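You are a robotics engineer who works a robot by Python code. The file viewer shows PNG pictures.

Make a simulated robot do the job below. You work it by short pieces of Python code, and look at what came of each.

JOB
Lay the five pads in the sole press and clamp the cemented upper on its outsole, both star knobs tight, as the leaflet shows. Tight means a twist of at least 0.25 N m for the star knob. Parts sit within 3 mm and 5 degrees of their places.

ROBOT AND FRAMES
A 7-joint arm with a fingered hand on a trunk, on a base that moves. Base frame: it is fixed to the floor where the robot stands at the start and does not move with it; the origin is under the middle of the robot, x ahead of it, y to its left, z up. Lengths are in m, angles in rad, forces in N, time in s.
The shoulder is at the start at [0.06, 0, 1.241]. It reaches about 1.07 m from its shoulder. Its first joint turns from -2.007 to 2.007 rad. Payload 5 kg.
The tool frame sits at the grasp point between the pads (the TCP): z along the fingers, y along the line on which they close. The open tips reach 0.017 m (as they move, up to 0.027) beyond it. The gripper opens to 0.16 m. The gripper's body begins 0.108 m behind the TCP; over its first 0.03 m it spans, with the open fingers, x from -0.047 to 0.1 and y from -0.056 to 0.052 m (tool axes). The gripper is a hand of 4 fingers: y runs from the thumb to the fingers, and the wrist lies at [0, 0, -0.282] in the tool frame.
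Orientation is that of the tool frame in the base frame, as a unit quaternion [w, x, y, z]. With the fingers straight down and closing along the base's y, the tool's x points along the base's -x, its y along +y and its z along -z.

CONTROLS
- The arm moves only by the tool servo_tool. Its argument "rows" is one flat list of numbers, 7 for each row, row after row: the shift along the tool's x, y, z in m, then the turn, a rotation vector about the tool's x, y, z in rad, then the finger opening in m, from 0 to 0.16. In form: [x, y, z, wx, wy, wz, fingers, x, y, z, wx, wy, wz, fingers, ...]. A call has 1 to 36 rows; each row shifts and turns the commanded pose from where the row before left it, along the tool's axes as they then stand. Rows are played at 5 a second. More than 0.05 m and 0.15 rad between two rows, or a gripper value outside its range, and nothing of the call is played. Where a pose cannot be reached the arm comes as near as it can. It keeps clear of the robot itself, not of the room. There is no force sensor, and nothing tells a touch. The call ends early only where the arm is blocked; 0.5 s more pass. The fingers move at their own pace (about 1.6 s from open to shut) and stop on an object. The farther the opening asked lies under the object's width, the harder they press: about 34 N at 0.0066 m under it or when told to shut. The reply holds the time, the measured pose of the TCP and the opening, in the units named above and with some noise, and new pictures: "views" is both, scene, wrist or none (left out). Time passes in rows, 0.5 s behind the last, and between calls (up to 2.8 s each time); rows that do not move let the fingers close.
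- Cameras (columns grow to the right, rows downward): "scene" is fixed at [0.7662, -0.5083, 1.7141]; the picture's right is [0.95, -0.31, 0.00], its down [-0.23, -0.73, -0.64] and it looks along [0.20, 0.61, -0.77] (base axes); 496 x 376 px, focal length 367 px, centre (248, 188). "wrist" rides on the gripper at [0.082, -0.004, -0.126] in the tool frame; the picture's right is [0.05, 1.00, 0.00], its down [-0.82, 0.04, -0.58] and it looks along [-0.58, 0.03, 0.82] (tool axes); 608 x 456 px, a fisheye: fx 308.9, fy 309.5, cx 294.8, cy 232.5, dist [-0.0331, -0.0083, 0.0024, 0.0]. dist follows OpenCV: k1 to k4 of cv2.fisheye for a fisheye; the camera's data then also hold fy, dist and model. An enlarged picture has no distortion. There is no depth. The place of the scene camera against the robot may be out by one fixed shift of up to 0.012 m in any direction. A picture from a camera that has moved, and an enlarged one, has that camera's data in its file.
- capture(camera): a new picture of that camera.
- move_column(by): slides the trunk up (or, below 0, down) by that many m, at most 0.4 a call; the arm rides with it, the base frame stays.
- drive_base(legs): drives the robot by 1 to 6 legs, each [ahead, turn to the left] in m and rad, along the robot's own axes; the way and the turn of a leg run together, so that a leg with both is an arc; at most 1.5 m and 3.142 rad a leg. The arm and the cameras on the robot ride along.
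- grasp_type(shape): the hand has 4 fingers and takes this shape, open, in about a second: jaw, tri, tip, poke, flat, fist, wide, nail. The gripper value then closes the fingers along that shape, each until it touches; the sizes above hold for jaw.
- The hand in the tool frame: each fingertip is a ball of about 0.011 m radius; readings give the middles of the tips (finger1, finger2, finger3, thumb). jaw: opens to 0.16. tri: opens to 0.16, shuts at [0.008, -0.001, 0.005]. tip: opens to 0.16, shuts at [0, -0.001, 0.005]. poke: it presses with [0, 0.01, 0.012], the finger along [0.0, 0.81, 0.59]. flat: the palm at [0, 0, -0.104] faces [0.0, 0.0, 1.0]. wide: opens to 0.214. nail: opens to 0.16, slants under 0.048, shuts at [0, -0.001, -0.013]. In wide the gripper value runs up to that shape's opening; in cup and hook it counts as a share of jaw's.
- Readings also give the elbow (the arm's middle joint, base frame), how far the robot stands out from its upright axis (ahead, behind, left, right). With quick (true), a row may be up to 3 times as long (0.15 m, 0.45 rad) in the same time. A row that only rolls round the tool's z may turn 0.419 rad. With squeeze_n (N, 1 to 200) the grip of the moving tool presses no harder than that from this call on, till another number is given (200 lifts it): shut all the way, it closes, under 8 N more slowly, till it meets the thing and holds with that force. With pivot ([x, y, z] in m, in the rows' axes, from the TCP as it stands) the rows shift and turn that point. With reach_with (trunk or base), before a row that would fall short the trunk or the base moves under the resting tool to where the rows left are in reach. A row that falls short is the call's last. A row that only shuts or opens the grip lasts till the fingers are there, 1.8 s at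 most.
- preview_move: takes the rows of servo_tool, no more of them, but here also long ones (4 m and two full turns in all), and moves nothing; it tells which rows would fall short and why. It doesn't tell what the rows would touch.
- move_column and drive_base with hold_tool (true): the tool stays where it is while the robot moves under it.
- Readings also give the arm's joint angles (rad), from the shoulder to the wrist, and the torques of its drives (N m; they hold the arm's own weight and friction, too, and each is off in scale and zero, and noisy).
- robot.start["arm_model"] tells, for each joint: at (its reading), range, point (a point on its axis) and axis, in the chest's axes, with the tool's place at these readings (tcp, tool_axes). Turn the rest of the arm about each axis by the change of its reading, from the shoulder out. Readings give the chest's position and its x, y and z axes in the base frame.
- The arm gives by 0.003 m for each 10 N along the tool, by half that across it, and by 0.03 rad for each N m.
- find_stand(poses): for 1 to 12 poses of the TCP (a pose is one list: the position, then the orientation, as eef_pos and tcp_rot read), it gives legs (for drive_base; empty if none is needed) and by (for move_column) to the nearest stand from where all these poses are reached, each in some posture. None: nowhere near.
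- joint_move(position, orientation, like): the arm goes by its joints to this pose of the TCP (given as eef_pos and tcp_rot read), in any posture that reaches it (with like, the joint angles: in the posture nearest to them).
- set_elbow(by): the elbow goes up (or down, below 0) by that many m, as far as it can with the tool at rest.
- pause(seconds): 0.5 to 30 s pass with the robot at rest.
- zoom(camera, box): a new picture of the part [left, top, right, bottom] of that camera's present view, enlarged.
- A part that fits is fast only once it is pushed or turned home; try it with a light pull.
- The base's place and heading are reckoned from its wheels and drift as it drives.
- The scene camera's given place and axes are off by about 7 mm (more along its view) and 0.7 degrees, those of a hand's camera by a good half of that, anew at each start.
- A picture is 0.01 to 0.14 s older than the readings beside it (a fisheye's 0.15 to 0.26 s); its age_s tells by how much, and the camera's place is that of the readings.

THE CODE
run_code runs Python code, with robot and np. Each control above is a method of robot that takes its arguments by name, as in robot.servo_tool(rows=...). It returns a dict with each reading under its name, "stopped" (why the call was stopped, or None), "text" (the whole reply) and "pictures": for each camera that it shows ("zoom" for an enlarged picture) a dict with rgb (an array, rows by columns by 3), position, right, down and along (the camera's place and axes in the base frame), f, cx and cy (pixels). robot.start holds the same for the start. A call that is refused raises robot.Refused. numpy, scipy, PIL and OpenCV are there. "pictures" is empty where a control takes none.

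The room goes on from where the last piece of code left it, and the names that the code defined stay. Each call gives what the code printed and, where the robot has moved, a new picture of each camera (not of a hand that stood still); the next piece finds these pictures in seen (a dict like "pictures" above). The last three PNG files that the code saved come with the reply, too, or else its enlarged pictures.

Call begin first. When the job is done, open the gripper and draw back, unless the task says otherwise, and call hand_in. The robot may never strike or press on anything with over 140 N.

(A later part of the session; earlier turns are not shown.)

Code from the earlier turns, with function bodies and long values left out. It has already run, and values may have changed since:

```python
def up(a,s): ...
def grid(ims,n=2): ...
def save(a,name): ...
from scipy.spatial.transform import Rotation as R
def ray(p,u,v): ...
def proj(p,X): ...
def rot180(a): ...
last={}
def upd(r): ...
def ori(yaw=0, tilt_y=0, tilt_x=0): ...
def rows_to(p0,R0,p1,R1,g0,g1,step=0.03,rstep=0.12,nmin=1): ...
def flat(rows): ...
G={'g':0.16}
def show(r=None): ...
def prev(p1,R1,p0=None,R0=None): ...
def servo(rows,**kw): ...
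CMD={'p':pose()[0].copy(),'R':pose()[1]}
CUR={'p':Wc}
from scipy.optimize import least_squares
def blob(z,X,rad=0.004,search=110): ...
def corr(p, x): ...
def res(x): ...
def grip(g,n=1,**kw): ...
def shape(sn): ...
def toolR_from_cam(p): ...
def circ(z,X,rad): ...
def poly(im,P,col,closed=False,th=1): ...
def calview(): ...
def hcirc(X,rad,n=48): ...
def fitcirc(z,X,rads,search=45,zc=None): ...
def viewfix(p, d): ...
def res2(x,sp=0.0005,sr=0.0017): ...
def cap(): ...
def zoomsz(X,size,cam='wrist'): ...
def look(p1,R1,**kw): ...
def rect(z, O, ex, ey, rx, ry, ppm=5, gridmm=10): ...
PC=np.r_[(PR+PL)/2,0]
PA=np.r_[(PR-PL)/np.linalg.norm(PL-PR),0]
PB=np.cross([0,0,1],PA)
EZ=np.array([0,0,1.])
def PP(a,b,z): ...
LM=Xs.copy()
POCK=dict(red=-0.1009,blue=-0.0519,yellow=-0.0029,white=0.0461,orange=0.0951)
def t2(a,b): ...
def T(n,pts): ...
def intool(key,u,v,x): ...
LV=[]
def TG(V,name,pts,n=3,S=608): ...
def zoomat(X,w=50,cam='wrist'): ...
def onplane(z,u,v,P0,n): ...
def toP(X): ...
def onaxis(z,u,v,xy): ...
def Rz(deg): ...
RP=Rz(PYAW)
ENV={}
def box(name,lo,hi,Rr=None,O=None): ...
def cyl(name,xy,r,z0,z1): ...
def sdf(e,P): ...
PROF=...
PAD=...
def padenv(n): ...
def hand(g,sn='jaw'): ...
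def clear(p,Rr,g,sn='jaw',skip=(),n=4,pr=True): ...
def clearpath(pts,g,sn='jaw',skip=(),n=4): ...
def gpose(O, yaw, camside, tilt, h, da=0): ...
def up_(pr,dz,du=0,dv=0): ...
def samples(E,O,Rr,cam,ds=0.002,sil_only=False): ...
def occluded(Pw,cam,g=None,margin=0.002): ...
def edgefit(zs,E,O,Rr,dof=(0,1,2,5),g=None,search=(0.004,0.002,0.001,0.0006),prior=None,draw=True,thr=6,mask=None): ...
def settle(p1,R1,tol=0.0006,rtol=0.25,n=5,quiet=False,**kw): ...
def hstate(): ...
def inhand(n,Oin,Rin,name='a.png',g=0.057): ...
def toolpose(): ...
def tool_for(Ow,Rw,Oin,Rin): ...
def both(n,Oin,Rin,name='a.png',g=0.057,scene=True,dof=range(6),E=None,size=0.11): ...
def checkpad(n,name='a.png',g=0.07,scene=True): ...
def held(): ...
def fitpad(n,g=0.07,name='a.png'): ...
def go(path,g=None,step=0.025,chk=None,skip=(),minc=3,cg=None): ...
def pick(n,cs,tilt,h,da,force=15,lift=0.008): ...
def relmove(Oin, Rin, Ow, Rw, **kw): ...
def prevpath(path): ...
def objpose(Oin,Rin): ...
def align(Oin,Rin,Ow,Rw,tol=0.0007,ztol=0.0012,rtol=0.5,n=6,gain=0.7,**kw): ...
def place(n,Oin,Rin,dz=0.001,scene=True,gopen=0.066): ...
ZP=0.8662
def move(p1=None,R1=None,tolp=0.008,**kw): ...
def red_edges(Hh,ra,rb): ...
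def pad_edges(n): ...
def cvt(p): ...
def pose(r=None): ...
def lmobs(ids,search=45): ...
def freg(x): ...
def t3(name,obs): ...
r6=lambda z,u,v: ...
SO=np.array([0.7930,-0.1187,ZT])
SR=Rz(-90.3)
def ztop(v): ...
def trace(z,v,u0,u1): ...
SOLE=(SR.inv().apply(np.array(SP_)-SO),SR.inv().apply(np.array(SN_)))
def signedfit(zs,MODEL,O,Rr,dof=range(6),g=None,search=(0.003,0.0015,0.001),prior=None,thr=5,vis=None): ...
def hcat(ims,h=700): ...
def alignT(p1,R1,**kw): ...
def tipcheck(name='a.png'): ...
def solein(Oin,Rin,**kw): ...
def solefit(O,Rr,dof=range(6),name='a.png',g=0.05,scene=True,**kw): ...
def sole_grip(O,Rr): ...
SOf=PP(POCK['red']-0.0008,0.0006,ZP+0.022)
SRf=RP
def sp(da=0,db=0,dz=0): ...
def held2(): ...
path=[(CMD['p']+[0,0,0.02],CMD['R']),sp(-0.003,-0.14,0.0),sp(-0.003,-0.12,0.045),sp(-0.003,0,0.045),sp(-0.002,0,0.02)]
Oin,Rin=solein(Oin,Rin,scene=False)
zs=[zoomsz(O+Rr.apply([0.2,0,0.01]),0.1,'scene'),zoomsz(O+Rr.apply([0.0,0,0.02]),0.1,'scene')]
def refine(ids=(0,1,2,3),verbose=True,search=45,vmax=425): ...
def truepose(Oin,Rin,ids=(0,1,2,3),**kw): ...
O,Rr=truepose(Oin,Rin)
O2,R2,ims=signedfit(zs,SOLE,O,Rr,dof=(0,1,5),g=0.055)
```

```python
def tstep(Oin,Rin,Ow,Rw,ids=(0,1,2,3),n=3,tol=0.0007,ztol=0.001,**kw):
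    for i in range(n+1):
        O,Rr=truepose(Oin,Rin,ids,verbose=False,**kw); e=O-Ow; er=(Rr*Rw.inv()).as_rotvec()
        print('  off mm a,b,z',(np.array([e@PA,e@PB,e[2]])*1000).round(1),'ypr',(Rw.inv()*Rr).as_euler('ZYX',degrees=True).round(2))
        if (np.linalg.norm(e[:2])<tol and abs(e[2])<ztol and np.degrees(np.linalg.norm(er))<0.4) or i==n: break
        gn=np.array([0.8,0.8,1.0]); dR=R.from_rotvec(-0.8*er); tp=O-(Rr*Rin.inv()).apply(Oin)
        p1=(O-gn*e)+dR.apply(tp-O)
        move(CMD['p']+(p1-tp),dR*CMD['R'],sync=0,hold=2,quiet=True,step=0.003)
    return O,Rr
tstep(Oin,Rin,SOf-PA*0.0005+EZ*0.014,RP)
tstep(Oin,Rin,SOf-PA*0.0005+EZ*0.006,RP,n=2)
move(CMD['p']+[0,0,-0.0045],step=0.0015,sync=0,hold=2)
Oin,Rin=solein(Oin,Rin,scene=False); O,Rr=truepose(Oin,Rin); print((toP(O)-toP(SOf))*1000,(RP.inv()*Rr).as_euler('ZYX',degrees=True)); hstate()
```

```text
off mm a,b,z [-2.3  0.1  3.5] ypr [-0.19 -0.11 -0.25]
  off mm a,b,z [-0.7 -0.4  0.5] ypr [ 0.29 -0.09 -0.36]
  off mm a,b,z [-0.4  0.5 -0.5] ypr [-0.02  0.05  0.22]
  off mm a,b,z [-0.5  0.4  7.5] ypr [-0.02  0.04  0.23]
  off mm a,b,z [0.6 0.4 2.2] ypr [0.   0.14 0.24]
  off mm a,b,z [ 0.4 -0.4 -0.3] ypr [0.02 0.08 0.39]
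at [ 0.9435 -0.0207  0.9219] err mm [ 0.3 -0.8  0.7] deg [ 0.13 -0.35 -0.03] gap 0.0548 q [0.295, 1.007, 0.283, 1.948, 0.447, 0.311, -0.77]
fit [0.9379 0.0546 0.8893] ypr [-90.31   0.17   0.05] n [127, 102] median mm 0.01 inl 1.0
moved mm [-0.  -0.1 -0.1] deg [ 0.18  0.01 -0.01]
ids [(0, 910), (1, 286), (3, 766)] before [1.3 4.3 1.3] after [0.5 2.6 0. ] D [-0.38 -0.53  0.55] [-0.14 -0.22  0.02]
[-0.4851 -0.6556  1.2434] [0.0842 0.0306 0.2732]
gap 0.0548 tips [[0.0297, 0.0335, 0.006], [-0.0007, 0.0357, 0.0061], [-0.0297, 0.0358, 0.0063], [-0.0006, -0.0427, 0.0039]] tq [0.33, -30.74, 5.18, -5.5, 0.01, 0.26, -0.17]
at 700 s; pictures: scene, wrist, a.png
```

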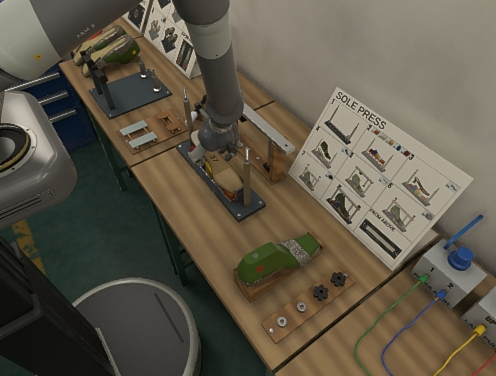

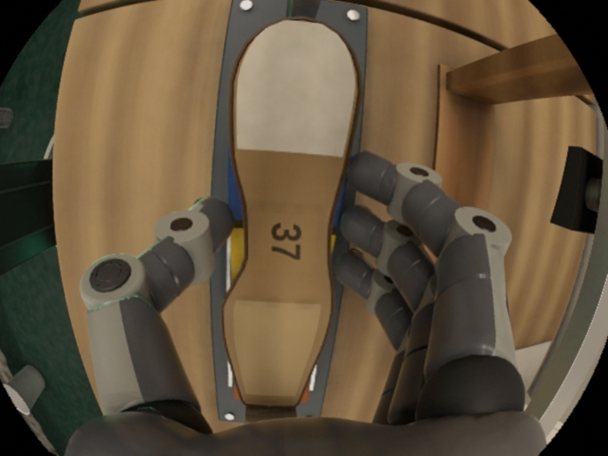

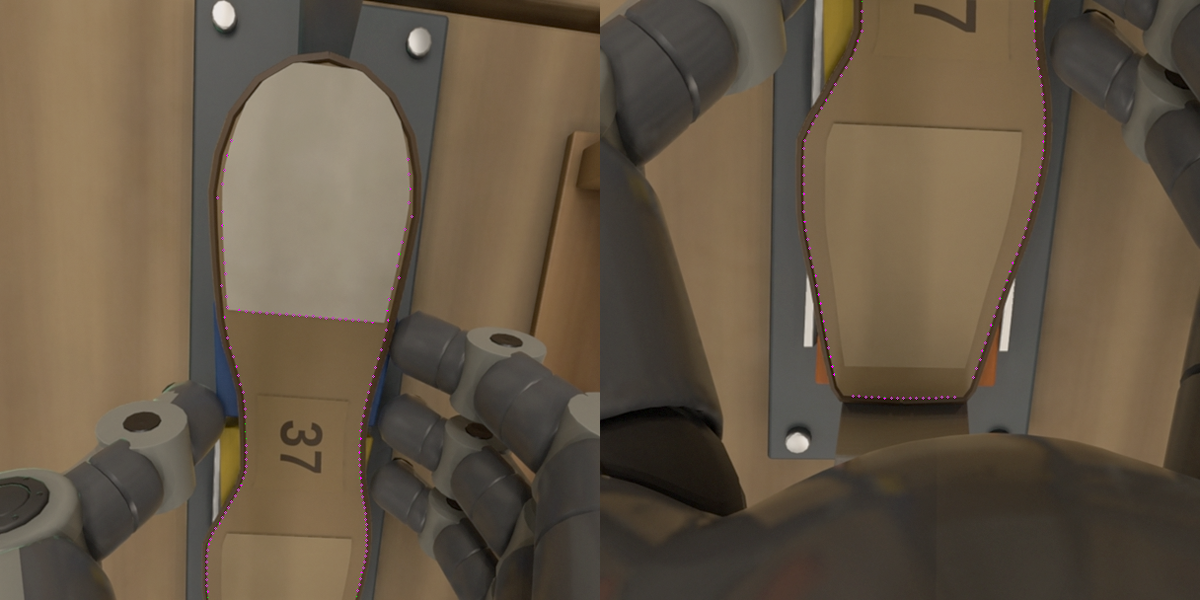

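```python
move(CMD['p']+[0.0003,0,-0.0012],step=0.001,sync=0,hold=2); hstate()
grip(0.072); upd(robot.pause(seconds=1.5))
move(CMD['p']+[0,0,0.05],step=0.01)
def checksole(name='a.png',g=0.072):
    upd(robot.pause(seconds=0.5)); toolpose(); d=refine()
    zs=[viewfix(zoomsz(SOf+RP.apply([0.045,0,0.04]),0.15),d),viewfix(zoomsz(SOf+RP.apply([0.17,0,0.01]),0.15),d)]
    O,Rr,ims=signedfit(zs,SOLE,SOf,RP,g=g); save(hcat(ims),name)
    print((toP(O)-toP(SOf))*1000,(RP.inv()*Rr).as_euler('ZYX',degrees=True)); return O,Rr
SOa,SRa=checksole()
go([(np.array([0.93,-0.04,1.15]),ori(-90))])
look([0.84,-0.049,1.12],ori(0,-10)); d=refine()
z=viewfix(zoomsz(PP(0,0,0.9),0.28),d)
zz=[viewfix(zoomsz(PP(a_,0,0.9),0.13),d) for a_ in (-0.075,0.07)]
save(np.hstack([rot180(z_['rgb']) for z_ in zz]),'b.png')
z=zoomsz(PP(0,0,0.9),0.25,'scene'); O,Rr,ims=signedfit([z],SOLE,SOa,SRa,dof=(0,1,5)); print((toP(O)-toP(SOf))*1000); save(up(ims[0],2),'c.png')
```

```text
at [ 0.9435 -0.0207  0.9216] err mm [-0.  -0.8  1.6] deg [ 0.13 -0.35 -0.03] gap 0.0548 q [0.295, 1.009, 0.283, 1.948, 0.447, 0.311, -0.77]
gap 0.0548 tips [[0.0297, 0.0335, 0.006], [-0.0007, 0.0357, 0.0061], [-0.0297, 0.0358, 0.0063], [-0.0006, -0.0427, 0.0039]] tq [0.04, -29.49, 4.6, -5.55, -0.05, -0.08, -0.14]
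at [ 0.9433 -0.0203  0.9699] err mm [-0.2 -0.4 -0.1] deg [-0.08 -0.06 -0.07] gap 0.0719 q [0.272, 0.885, 0.262, 1.995, 0.421, 0.396, -0.74]
ids [(0, 1001), (1, 1004), (2, 803), (3, 826)] before [0.5 0.6 0.6 0.8] after [0.1 0.1 0.1 0.1] D [-0.23  0.31  0.03] [0.01 0.04 0.02]
fit [0.9387 0.0532 0.8899] ypr [-90.3    0.19   0.15] n [122, 98] median mm 0.0 inl 1.0
[-0.3473 -0.5082  1.6616] [0.0695 0.1891 0.1485]
[(34.7, 'blue4', 'thtip'), (35.0, 'blue5', 'thtip'), (35.1, 'blue3', 'thtip'), (36.1, 'blue6', 'thtip')]
at [ 0.931  -0.0396  1.1491] err mm [ 1.   0.4 -0.9] deg [-0.03 -0.16  0.28] gap 0.0719 q [-0.323, 0.414, -0.215, 2.07, -0.063, 0.775, -0.197]
at [ 0.8399 -0.0486  1.1208] err mm [-0.1  0.4  0.8] deg [-0.2  -0.19 -0.18] gap 0.0719 q [-0.063, 0.243, 0.108, 2.489, -0.311, 0.283, -1.255]
ids [(0, 974), (1, 503), (2, 950), (3, 243)] before [ 0.6  0.4  1.4 11. ] after [ 0.1  0.1  0.7 10.2] D [ 1.4   0.39 -1.37] [-0.08  0.   -0.07]
fit [0.9388 0.0522 0.8899] ypr [-90.51   0.19   0.15] n [182] median mm 0.04 inl 0.79
[ 0.6095 -0.4367  1.6616]
at 712 s; pictures: scene, wrist, a.png, b.png, c.png
```

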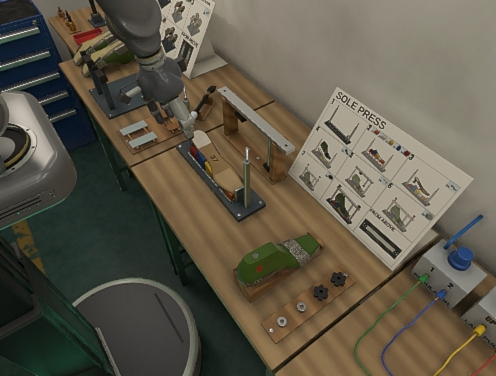

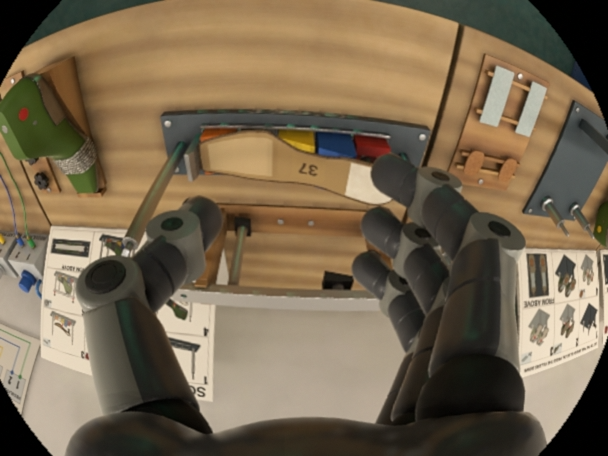

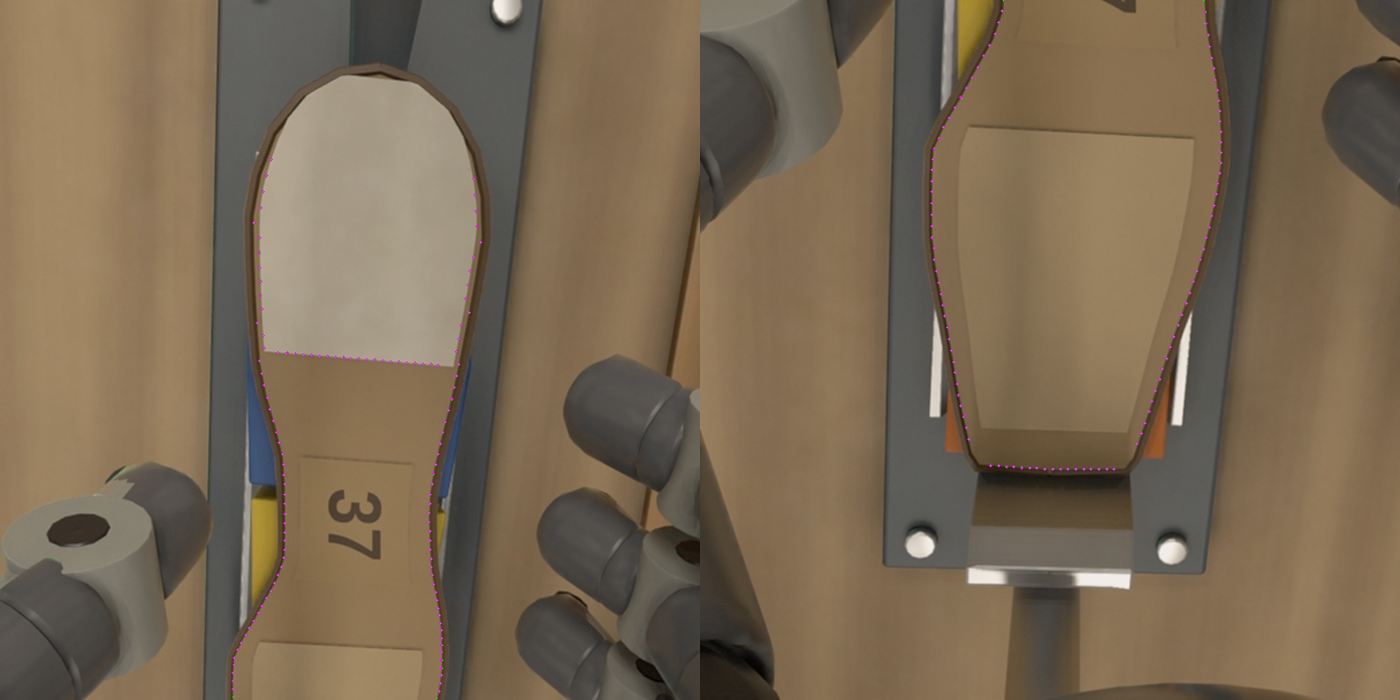

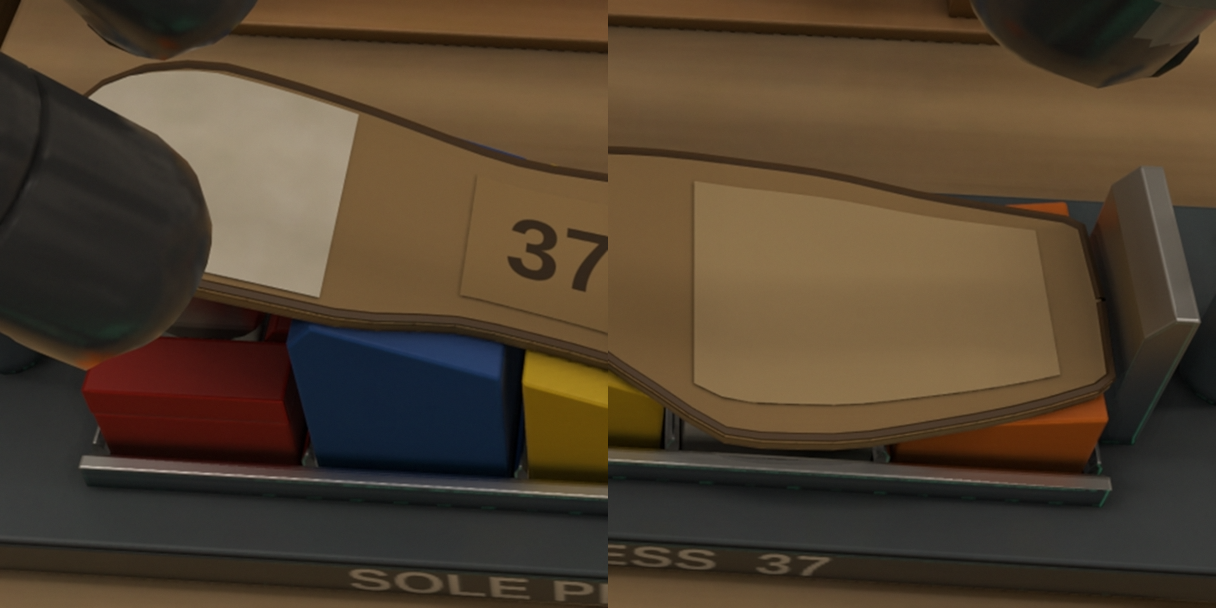

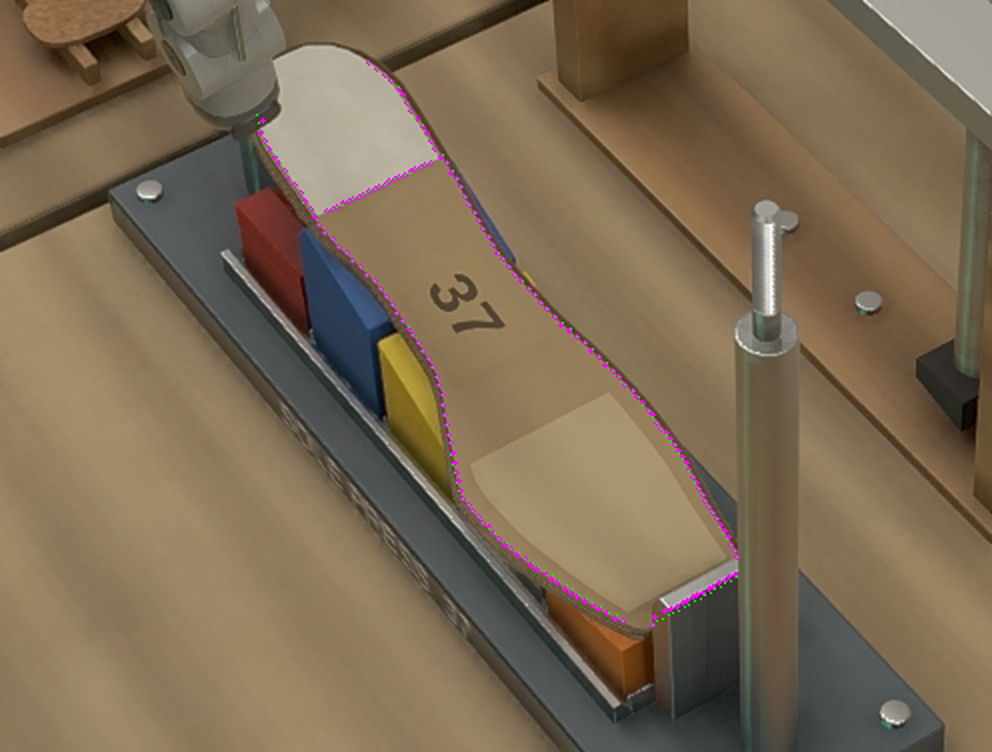

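```python
import inspect
print(pose()[0], G['g'])
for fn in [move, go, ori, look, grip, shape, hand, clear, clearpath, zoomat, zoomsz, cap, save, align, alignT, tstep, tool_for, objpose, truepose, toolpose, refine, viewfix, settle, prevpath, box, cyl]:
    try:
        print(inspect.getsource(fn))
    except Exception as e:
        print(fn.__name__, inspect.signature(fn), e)
print(list(ENV.keys()))
print(type(LV), len(LV))
```

```text
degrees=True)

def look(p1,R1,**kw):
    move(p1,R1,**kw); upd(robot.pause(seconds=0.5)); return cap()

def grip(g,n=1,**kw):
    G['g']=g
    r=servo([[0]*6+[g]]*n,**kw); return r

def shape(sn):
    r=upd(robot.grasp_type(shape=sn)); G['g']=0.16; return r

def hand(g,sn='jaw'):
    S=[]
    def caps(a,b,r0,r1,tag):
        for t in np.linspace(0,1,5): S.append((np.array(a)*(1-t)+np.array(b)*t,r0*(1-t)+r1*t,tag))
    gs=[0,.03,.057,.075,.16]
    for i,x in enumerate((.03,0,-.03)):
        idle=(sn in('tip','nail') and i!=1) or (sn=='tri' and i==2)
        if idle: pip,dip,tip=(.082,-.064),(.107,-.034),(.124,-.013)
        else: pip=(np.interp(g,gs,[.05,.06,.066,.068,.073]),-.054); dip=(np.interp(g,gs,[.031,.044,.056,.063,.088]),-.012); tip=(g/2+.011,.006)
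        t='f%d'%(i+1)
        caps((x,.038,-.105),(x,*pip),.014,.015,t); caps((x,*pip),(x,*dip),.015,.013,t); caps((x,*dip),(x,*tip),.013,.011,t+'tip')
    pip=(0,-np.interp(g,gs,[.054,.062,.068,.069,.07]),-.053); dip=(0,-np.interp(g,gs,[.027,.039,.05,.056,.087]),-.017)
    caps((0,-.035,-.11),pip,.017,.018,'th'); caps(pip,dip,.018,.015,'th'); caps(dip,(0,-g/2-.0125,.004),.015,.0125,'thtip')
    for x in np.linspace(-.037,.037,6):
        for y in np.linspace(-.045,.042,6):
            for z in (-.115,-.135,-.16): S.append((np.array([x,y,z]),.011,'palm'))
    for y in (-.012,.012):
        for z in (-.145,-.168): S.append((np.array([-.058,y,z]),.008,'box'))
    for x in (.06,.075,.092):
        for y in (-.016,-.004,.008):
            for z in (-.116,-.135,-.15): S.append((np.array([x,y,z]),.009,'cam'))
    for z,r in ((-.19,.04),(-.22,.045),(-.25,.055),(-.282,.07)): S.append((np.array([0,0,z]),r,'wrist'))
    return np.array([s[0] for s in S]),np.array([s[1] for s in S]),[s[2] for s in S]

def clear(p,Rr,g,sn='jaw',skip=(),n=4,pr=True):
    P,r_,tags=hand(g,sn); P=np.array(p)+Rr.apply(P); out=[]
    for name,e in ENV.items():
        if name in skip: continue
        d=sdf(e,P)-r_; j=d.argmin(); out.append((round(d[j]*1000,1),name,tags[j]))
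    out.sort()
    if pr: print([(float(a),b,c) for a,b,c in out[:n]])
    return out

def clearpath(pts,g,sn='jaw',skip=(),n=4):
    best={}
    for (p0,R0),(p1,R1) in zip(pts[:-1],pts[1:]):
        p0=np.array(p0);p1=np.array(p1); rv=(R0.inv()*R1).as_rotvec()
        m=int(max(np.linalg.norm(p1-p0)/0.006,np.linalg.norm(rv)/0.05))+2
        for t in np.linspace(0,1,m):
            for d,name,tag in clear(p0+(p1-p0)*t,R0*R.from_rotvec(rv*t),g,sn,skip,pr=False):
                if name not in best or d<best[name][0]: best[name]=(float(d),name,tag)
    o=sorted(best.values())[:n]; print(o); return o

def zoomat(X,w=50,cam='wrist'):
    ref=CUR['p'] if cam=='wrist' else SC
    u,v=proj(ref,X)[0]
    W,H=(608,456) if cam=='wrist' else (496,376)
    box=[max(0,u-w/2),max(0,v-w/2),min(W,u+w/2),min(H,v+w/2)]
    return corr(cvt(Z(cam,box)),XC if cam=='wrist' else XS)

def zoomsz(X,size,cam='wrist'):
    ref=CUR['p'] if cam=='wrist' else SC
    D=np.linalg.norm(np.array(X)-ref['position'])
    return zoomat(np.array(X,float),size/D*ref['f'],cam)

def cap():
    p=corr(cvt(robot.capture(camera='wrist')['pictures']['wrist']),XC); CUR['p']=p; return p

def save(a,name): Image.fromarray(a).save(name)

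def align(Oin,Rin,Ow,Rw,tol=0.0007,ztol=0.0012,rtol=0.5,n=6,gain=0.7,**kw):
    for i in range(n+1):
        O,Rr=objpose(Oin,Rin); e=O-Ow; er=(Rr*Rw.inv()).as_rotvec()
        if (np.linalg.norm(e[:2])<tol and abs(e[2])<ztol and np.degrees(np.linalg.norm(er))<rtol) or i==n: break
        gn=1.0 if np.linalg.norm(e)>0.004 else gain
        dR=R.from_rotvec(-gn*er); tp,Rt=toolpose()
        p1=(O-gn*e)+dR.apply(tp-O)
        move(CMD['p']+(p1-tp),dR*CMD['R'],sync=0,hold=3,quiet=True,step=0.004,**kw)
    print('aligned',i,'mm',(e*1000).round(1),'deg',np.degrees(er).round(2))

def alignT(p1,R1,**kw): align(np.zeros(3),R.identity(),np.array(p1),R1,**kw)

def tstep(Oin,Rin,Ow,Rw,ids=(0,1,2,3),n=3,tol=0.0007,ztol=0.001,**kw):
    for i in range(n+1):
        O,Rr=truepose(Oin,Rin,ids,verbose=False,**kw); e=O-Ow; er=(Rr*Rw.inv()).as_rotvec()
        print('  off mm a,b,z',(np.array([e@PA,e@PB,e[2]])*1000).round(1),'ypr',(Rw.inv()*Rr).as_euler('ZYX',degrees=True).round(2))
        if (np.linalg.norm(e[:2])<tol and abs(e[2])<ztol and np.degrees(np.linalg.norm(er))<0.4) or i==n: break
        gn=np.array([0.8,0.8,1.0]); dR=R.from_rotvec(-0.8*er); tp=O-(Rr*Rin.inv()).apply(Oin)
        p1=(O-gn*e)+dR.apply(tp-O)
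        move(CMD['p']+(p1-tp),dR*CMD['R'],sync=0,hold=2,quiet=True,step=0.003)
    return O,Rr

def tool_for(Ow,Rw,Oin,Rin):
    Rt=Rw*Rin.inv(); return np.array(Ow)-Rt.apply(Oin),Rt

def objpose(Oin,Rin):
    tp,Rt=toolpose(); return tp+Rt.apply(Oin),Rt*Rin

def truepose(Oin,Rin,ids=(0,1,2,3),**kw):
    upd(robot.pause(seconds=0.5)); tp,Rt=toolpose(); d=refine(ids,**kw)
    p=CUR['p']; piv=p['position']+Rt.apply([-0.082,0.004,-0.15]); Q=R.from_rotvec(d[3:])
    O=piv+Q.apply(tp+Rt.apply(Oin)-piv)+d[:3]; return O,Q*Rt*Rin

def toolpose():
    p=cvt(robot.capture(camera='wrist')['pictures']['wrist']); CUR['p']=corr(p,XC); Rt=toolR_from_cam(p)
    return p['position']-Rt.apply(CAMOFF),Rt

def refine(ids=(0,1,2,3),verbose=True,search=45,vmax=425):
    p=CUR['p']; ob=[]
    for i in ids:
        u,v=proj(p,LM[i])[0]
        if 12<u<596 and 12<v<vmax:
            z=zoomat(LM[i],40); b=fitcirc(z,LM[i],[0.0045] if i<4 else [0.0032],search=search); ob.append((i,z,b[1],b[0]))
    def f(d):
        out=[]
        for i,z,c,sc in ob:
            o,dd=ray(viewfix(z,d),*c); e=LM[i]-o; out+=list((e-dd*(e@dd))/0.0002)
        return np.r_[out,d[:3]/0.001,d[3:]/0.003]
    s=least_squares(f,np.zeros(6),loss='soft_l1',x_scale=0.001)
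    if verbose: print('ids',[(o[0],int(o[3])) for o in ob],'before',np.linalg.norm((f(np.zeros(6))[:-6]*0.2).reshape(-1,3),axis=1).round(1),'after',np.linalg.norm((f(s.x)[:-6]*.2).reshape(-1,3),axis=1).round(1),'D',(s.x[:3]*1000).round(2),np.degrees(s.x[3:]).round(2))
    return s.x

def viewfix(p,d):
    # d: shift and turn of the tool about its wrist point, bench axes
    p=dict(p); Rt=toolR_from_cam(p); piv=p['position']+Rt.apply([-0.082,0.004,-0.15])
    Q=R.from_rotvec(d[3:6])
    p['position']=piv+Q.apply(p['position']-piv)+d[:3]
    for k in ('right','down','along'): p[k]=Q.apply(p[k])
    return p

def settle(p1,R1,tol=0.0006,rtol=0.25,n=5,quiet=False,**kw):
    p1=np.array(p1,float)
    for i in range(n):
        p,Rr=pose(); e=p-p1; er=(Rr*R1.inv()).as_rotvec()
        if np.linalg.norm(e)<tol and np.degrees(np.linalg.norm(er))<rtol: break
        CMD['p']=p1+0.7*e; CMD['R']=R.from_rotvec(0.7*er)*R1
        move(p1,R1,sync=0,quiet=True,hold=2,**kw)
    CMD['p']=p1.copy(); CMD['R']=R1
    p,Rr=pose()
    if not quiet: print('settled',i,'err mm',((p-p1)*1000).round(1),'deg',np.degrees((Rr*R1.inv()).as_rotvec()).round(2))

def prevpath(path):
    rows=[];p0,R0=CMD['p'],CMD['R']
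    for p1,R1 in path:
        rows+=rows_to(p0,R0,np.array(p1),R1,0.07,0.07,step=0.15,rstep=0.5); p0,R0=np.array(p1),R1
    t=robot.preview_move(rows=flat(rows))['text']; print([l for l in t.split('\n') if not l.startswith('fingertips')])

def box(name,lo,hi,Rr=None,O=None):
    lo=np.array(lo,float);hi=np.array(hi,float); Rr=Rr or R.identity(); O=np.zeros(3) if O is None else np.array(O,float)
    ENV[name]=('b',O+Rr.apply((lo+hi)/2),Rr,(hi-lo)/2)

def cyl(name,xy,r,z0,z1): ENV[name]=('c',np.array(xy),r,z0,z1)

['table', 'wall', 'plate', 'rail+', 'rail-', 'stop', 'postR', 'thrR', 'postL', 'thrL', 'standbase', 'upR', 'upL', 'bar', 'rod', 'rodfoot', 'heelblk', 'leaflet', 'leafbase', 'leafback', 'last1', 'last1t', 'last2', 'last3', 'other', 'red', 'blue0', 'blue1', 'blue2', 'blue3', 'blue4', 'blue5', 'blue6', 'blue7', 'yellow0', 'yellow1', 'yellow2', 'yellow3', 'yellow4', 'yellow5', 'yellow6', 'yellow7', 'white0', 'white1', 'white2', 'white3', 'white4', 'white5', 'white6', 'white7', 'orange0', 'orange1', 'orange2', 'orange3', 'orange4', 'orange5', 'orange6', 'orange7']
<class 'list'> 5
at 712 s; pictures: none, as the robot has not moved
```

```python
for k in ['last1','last1t','last2','last3']: print(k, ENV[k])
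save(grid([z['rgb'] for z in LV[:4]],2) if True else None,'lv.png')
print([ (z['position'].round(3), z['along'].round(2), z['rgb'].shape) for z in LV])
```

```text
last1 ('b', array([ 0.8325, -0.405 ,  0.906 ]), Rotation.from_matrix(array([[1., 0., 0.],
                            [0., 1., 0.],
                            [0., 0., 1.]])), array([0.0575, 0.032 , 0.054 ]))
last1t ('b', array([ 0.8325, -0.405 ,  0.9775]), Rotation.from_matrix(array([[1., 0., 0.],
                            [0., 1., 0.],
                            [0., 0., 1.]])), array([0.0525, 0.022 , 0.0175]))
last2 ('b', array([ 0.91 , -0.405,  0.896]), Rotation.from_matrix(array([[1., 0., 0.],
                            [0., 1., 0.],
                            [0., 0., 1.]])), array([0.02 , 0.035, 0.044]))
last3 ('b', array([ 0.98 , -0.406,  0.876]), Rotation.from_matrix(array([[1., 0., 0.],
                            [0., 1., 0.],
                            [0., 0., 1.]])), array([0.05 , 0.041, 0.024]))
[(array([ 0.854, -0.133,  1.28 ]), array([ 0.03, -0.57, -0.82]), (608, 608, 3)), (array([ 0.967, -0.396,  1.276]), array([-0.58, -0.03, -0.82]), (608, 608, 3)), (array([ 1.001, -0.396,  1.298]), array([-0.35, -0.04, -0.94]), (608, 608, 3)), (array([ 0.882, -0.586,  1.279]), array([-0.03,  0.57, -0.82]), (608, 608, 3)), (array([ 0.864, -0.451,  1.297]), array([-0.03,  0.34, -0.94]), (608, 608, 3))]
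at 712 s; pictures: lv.png
```

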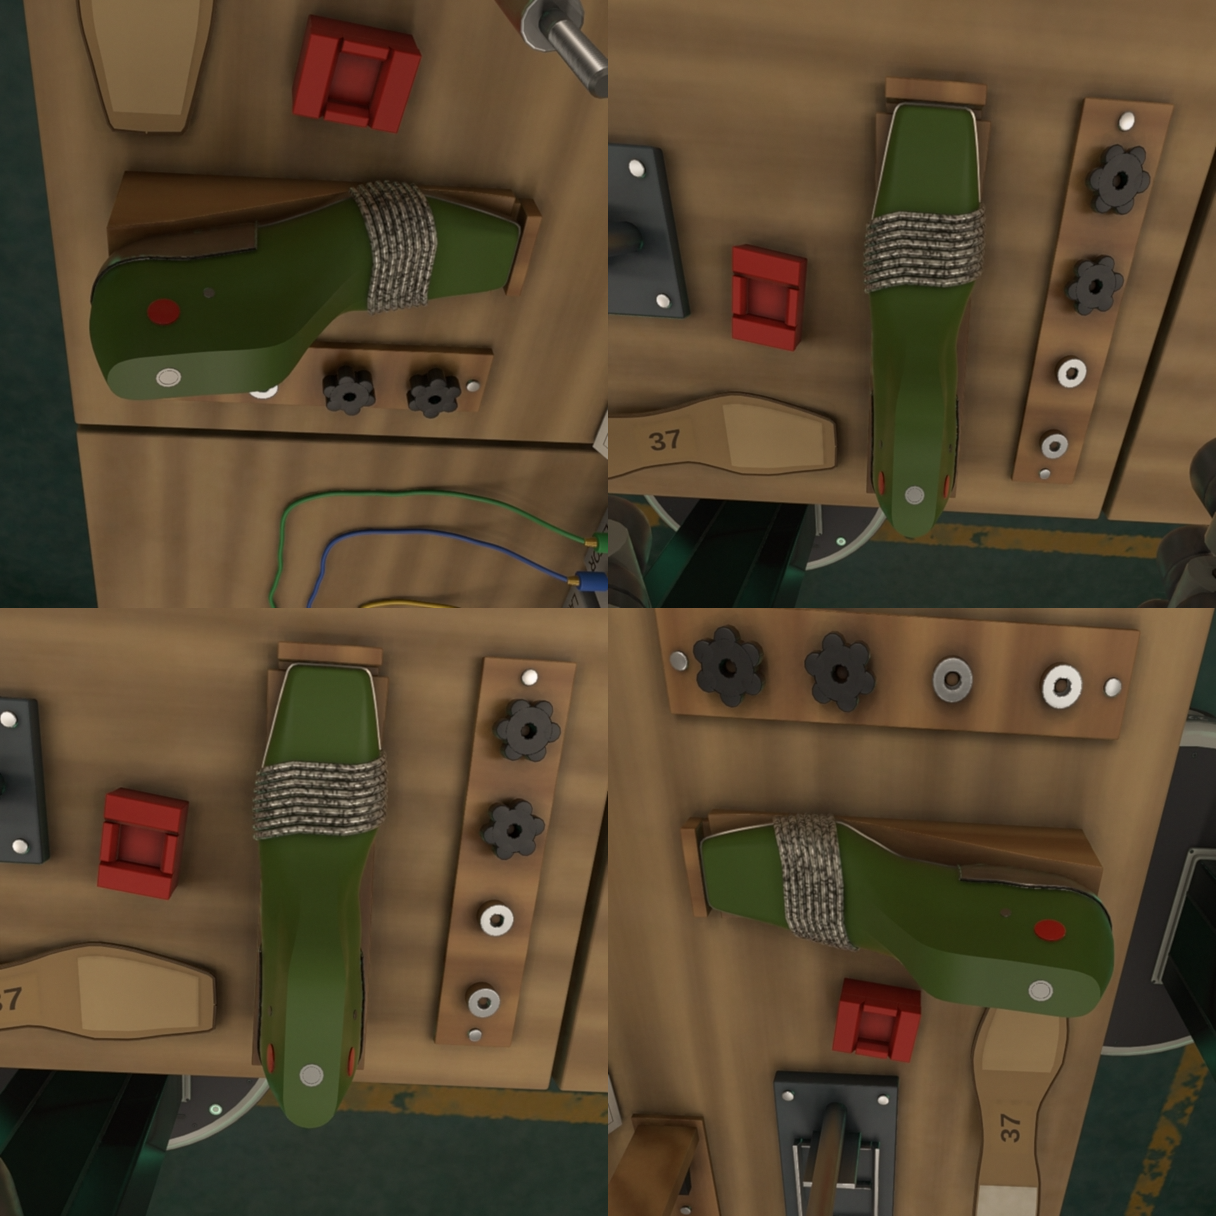

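```python
import os,glob
fs=sorted(glob.glob('*.png'),key=os.path.getmtime); print(os.getcwd(), fs)
sc=robot.capture(camera='scene')['pictures']['scene']
save(up(sc['rgb'],2),'sc.png')
save(cap()['rgb'],'w.png')
```

```text
/workdir/runs/start0 ['leaf.png', 'press.png', 'shoe.png', 'tri.png', 'tip.png', 'fist.png', 'a.png', 'b.png', 'c.png', 'lv.png']
at 712 s; pictures: sc.png, w.png
```

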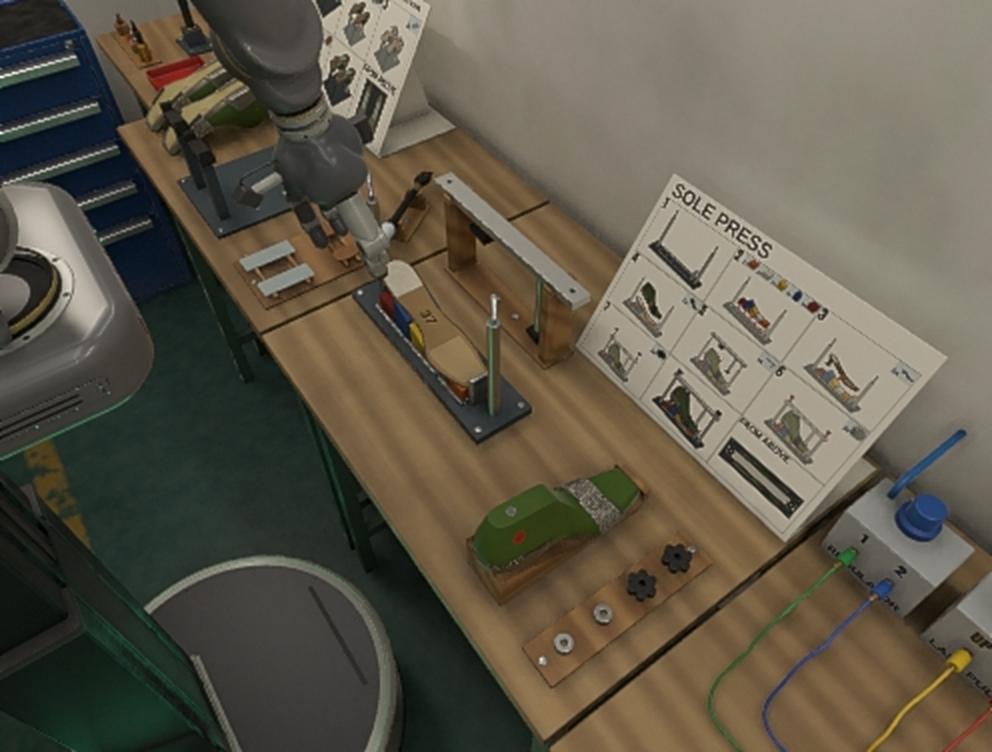

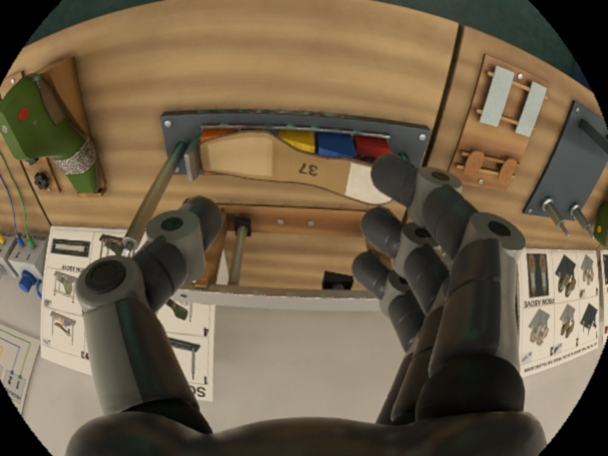

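View /workdir/runs/start0/leaf.png

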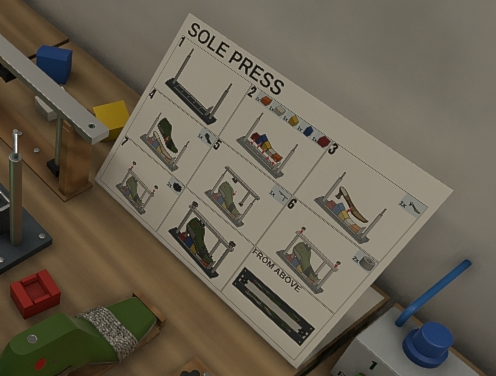

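```python
ims=[]
for z in (LV[0],LV[3]):
    ims.append(rect(z,(0,-0.405,0),(1,0,0),(0,0,1),(760,1040),(840,1020),ppm=4))
save(np.vstack(ims),'a.png')
ims=[]
for z in (LV[1],LV[2]):
    ims.append(rect(z,(0,0,0.992),(1,0,0),(0,1,0),(760,1040),(-460,-350),ppm=4))
save(np.vstack(ims),'b.png')
print(SO, SR if 'SR' in globals() else None, SOf, SOa)
```

```text
[ 0.793  -0.1187  0.851 ] Rotation.from_matrix(array([[-0.0052,  1.    ,  0.    ],
                            [-1.    , -0.0052, -0.    ],
                            [-0.    ,  0.    ,  1.    ]])) [0.9393 0.0528 0.8882] [0.9387 0.0532 0.8899]
at 712 s; pictures: a.png, b.png
```

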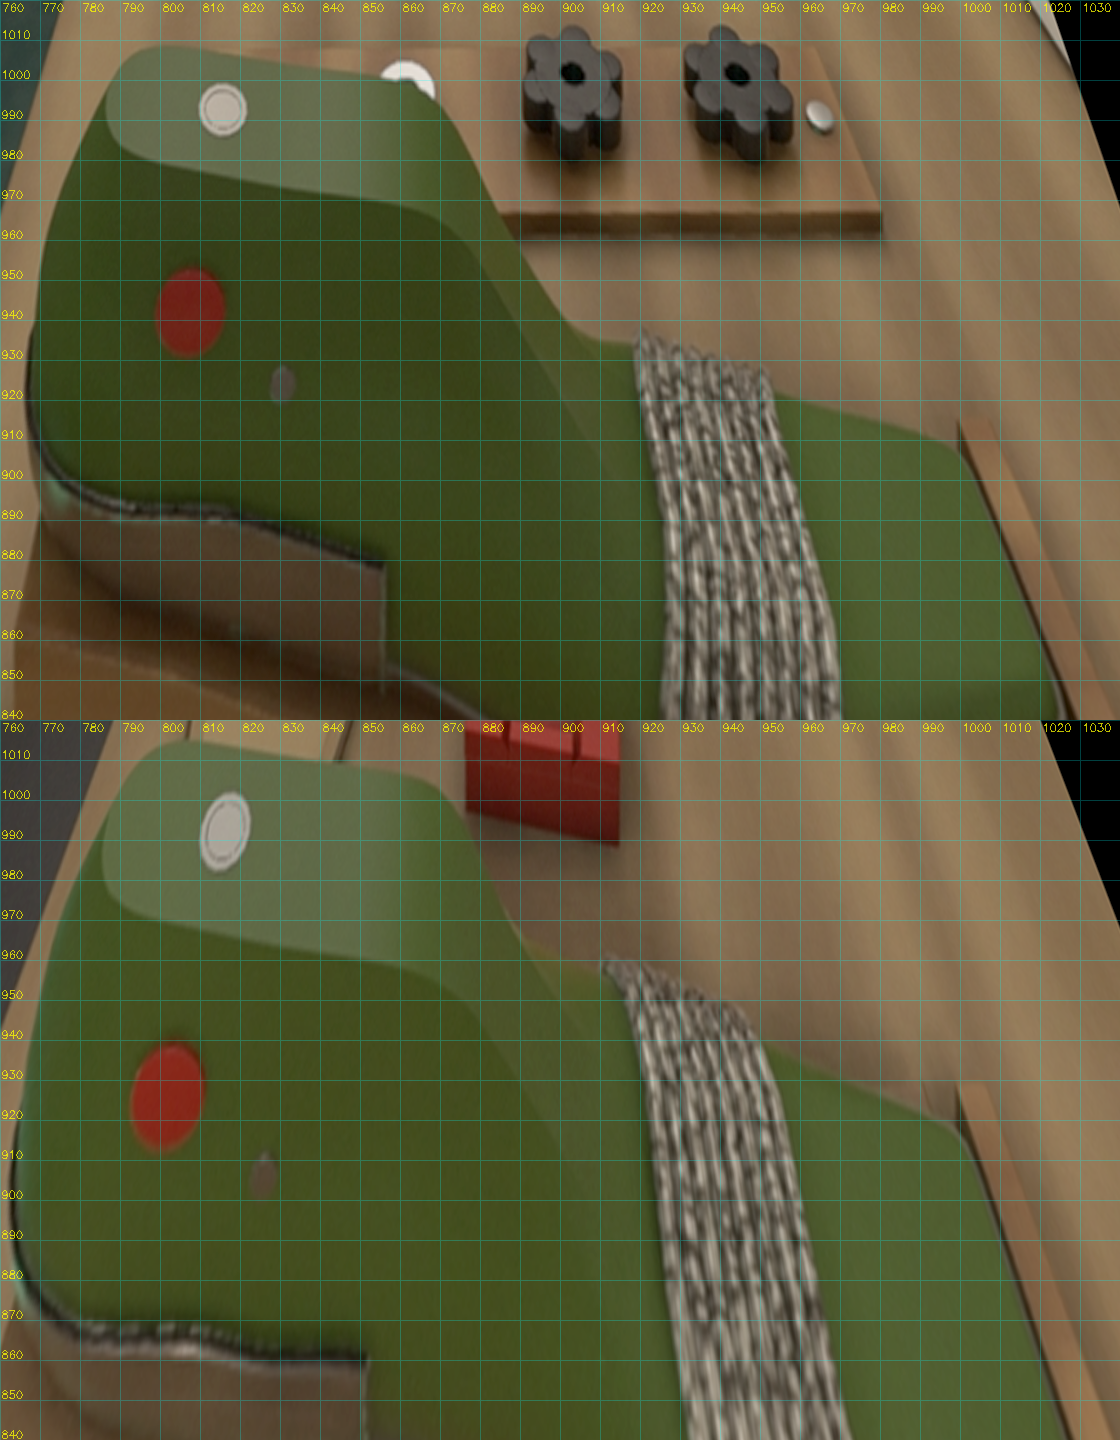

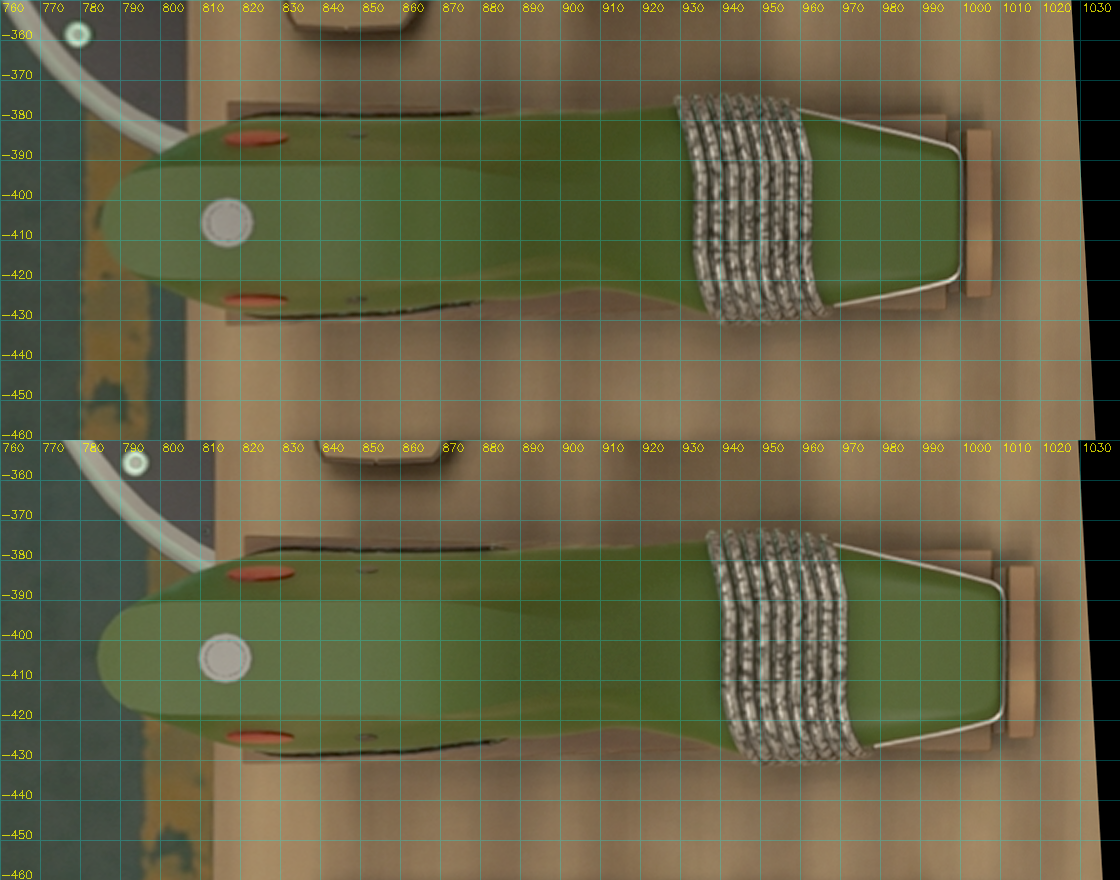

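```python
for k in [k for k in ENV if k.startswith(('blue','yellow','white','orange'))]: del ENV[k]
box('sole1',(-0.125,-0.032,0.866),(-0.06,0.032,0.957),RP,np.r_[PC[:2],0])
box('sole2',(-0.06,-0.035,0.866),(0.0,0.035,0.935),RP,np.r_[PC[:2],0])
box('sole3',(0.0,-0.04,0.866),(0.12,0.04,0.908),RP,np.r_[PC[:2],0])
box('tray',(0.768,-0.55,0.85),(1.025,-0.50,0.859))
print(ENV['sole1'], ENV['stop'])
path=[((0.80,-0.15,1.16),ori(-40,-20)),((0.79,-0.28,1.10),ori(-70,-40)),((0.79,-0.28,0.96),ori(-70,-45))]
clearpath([(CMD['p'],CMD['R'])]+path,0.16); prevpath(path)
```

```text
('b', array([0.9386, 0.0436, 0.9115]), Rotation.from_matrix(array([[-0.0064,  1.    ,  0.    ],
                            [-1.    , -0.0064, -0.    ],
                            [-0.    ,  0.    ,  1.    ]])), array([0.0325, 0.032 , 0.0455])) ('b', array([ 0.9372, -0.1768,  0.896 ]), Rotation.from_matrix(array([[-0.0064,  1.    ,  0.    ],
                            [-1.    , -0.0064, -0.    ],
                            [-0.    ,  0.    ,  1.    ]])), array([0.004, 0.02 , 0.029]))
[(46.1, 'thrR', 'f3tip'), (53.2, 'postR', 'f1tip'), (58.4, 'plate', 'f1tip'), (58.9, 'stop', 'f1tip')]
['would fall short: row 1, 2, 3, 4, 5 (row 1: joint 4 at its end (1 is at the shoulder); short by 0.018 m and 0.105 rad; another posture of the arm reaches the last pose; with reach_with the robot looks for a place from which the rows are in reach)']
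at 712 s; pictures: scene, wrist
```

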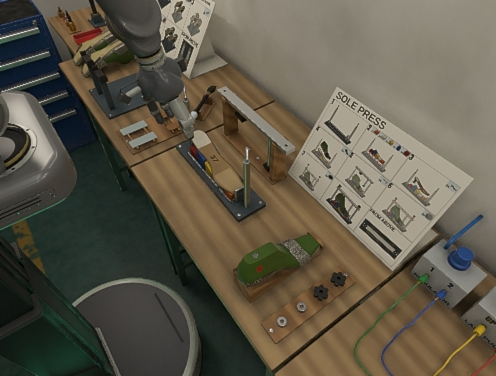

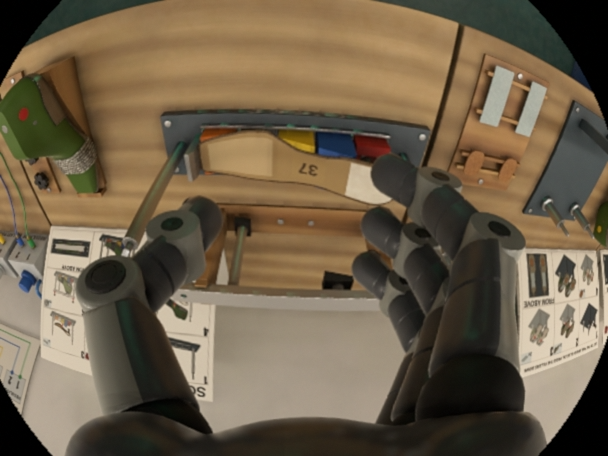

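```python
for path in ([((0.84,-0.10,1.16),ori(-10,-5)),((0.83,-0.30,1.16),ori(-70,-5)),((0.81,-0.30,1.06),ori(-72,-25)),((0.81,-0.29,0.96),ori(-72,-45))],
             [((0.84,-0.10,1.16),ori(-10,-5)),((0.83,-0.30,1.16),ori(-80,-5)),((0.82,-0.30,1.06),ori(-80,-25)),((0.82,-0.29,0.96),ori(-80,-45))]):
    clearpath([(CMD['p'],CMD['R'])]+path,0.16); prevpath(path)
hstate()
```

```text
[(38.8, 'postR', 'f1'), (41.0, 'thrR', 'f1tip'), (53.8, 'stop', 'f1'), (57.6, 'plate', 'f1tip')]
['every row is in reach']
[(30.5, 'postR', 'f1'), (40.6, 'thrR', 'f1'), (54.4, 'stop', 'f1'), (60.6, 'plate', 'f1tip')]
['every row is in reach']
gap 0.0719 tips [[0.0303, 0.0449, 0.0079], [0.0002, 0.0461, 0.0072], [-0.03, 0.0461, 0.0057], [-0.0003, -0.0494, 0.0041]] tq [0.23, -16.99, 0.18, -8.29, -0.1, -0.45, -0.04]
at 712 s; pictures: scene, wrist
```

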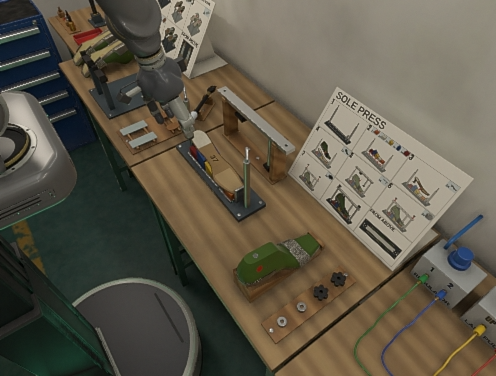

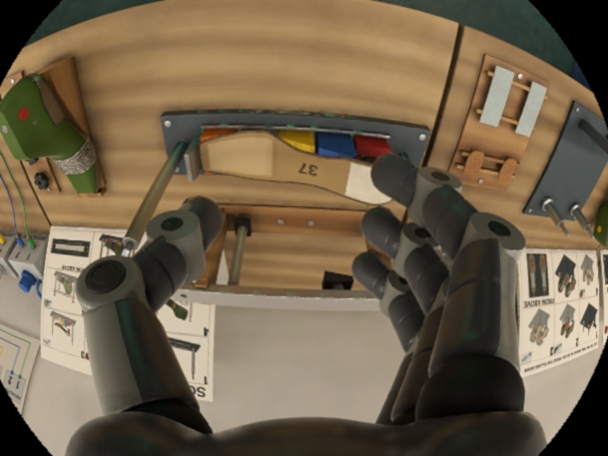

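```python
path=[((0.84,-0.10,1.16),ori(-10,-5)),((0.83,-0.30,1.16),ori(-70,-5)),((0.81,-0.30,1.06),ori(-72,-25)),((0.81,-0.29,0.96),ori(-72,-45))]
go(path,g=0.16)
upd(robot.pause(seconds=0.6)); cap()
zs1=zoomsz((0.89,-0.405,0.92),0.30); zs1a=zoomsz((0.83,-0.38,0.92),0.16); zs1b=zoomsz((0.96,-0.38,0.88),0.16)
save(np.vstack([rect(zs1,(0,-0.375,0),(1,0,0),(0,0,1),(760,1040),(840,1020),ppm=4)]),'a.png')
save(hcat([rot180(zs1a['rgb']) if False else zs1a['rgb'][::-1,::-1],zs1b['rgb'][::-1,::-1]]),'b.png')
print(zs1['position'])
```

```text
[(38.8, 'postR', 'f1'), (41.0, 'thrR', 'f1tip'), (53.8, 'stop', 'f1'), (57.6, 'plate', 'f1tip')]
at [ 0.8408 -0.0998  1.1603] err mm [0.8 0.2 0.3] deg [ 0.09 -0.08  0.2 ] gap 0.1572 q [0.119, 0.159, 0.141, 2.416, -0.216, 0.56, -1.468]
at [ 0.8298 -0.2992  1.1602] err mm [-0.2  0.8  0.2] deg [ 0.02  0.16 -0.11] gap 0.1591 q [0.251, 0.258, -0.23, 2.276, -0.166, 0.639, -0.988]
at [ 0.8105 -0.3017  1.0596] err mm [ 0.5 -1.7 -0.4] deg [-0.15  0.1  -0.11] gap 0.1591 q [-0.426, 0.637, -0.726, 2.499, -0.243, -0.086, -0.187]
at [ 0.8106 -0.2891  0.9609] err mm [0.6 0.9 0.9] deg [ 0.14 -0.01 -0.  ] gap 0.1591 q [-0.881, 1.323, -0.705, 2.414, 0.33, -0.328, 0.119]
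[ 0.758  -0.1469  0.9892]
at 720 s; pictures: scene, wrist, a.png, b.png
```

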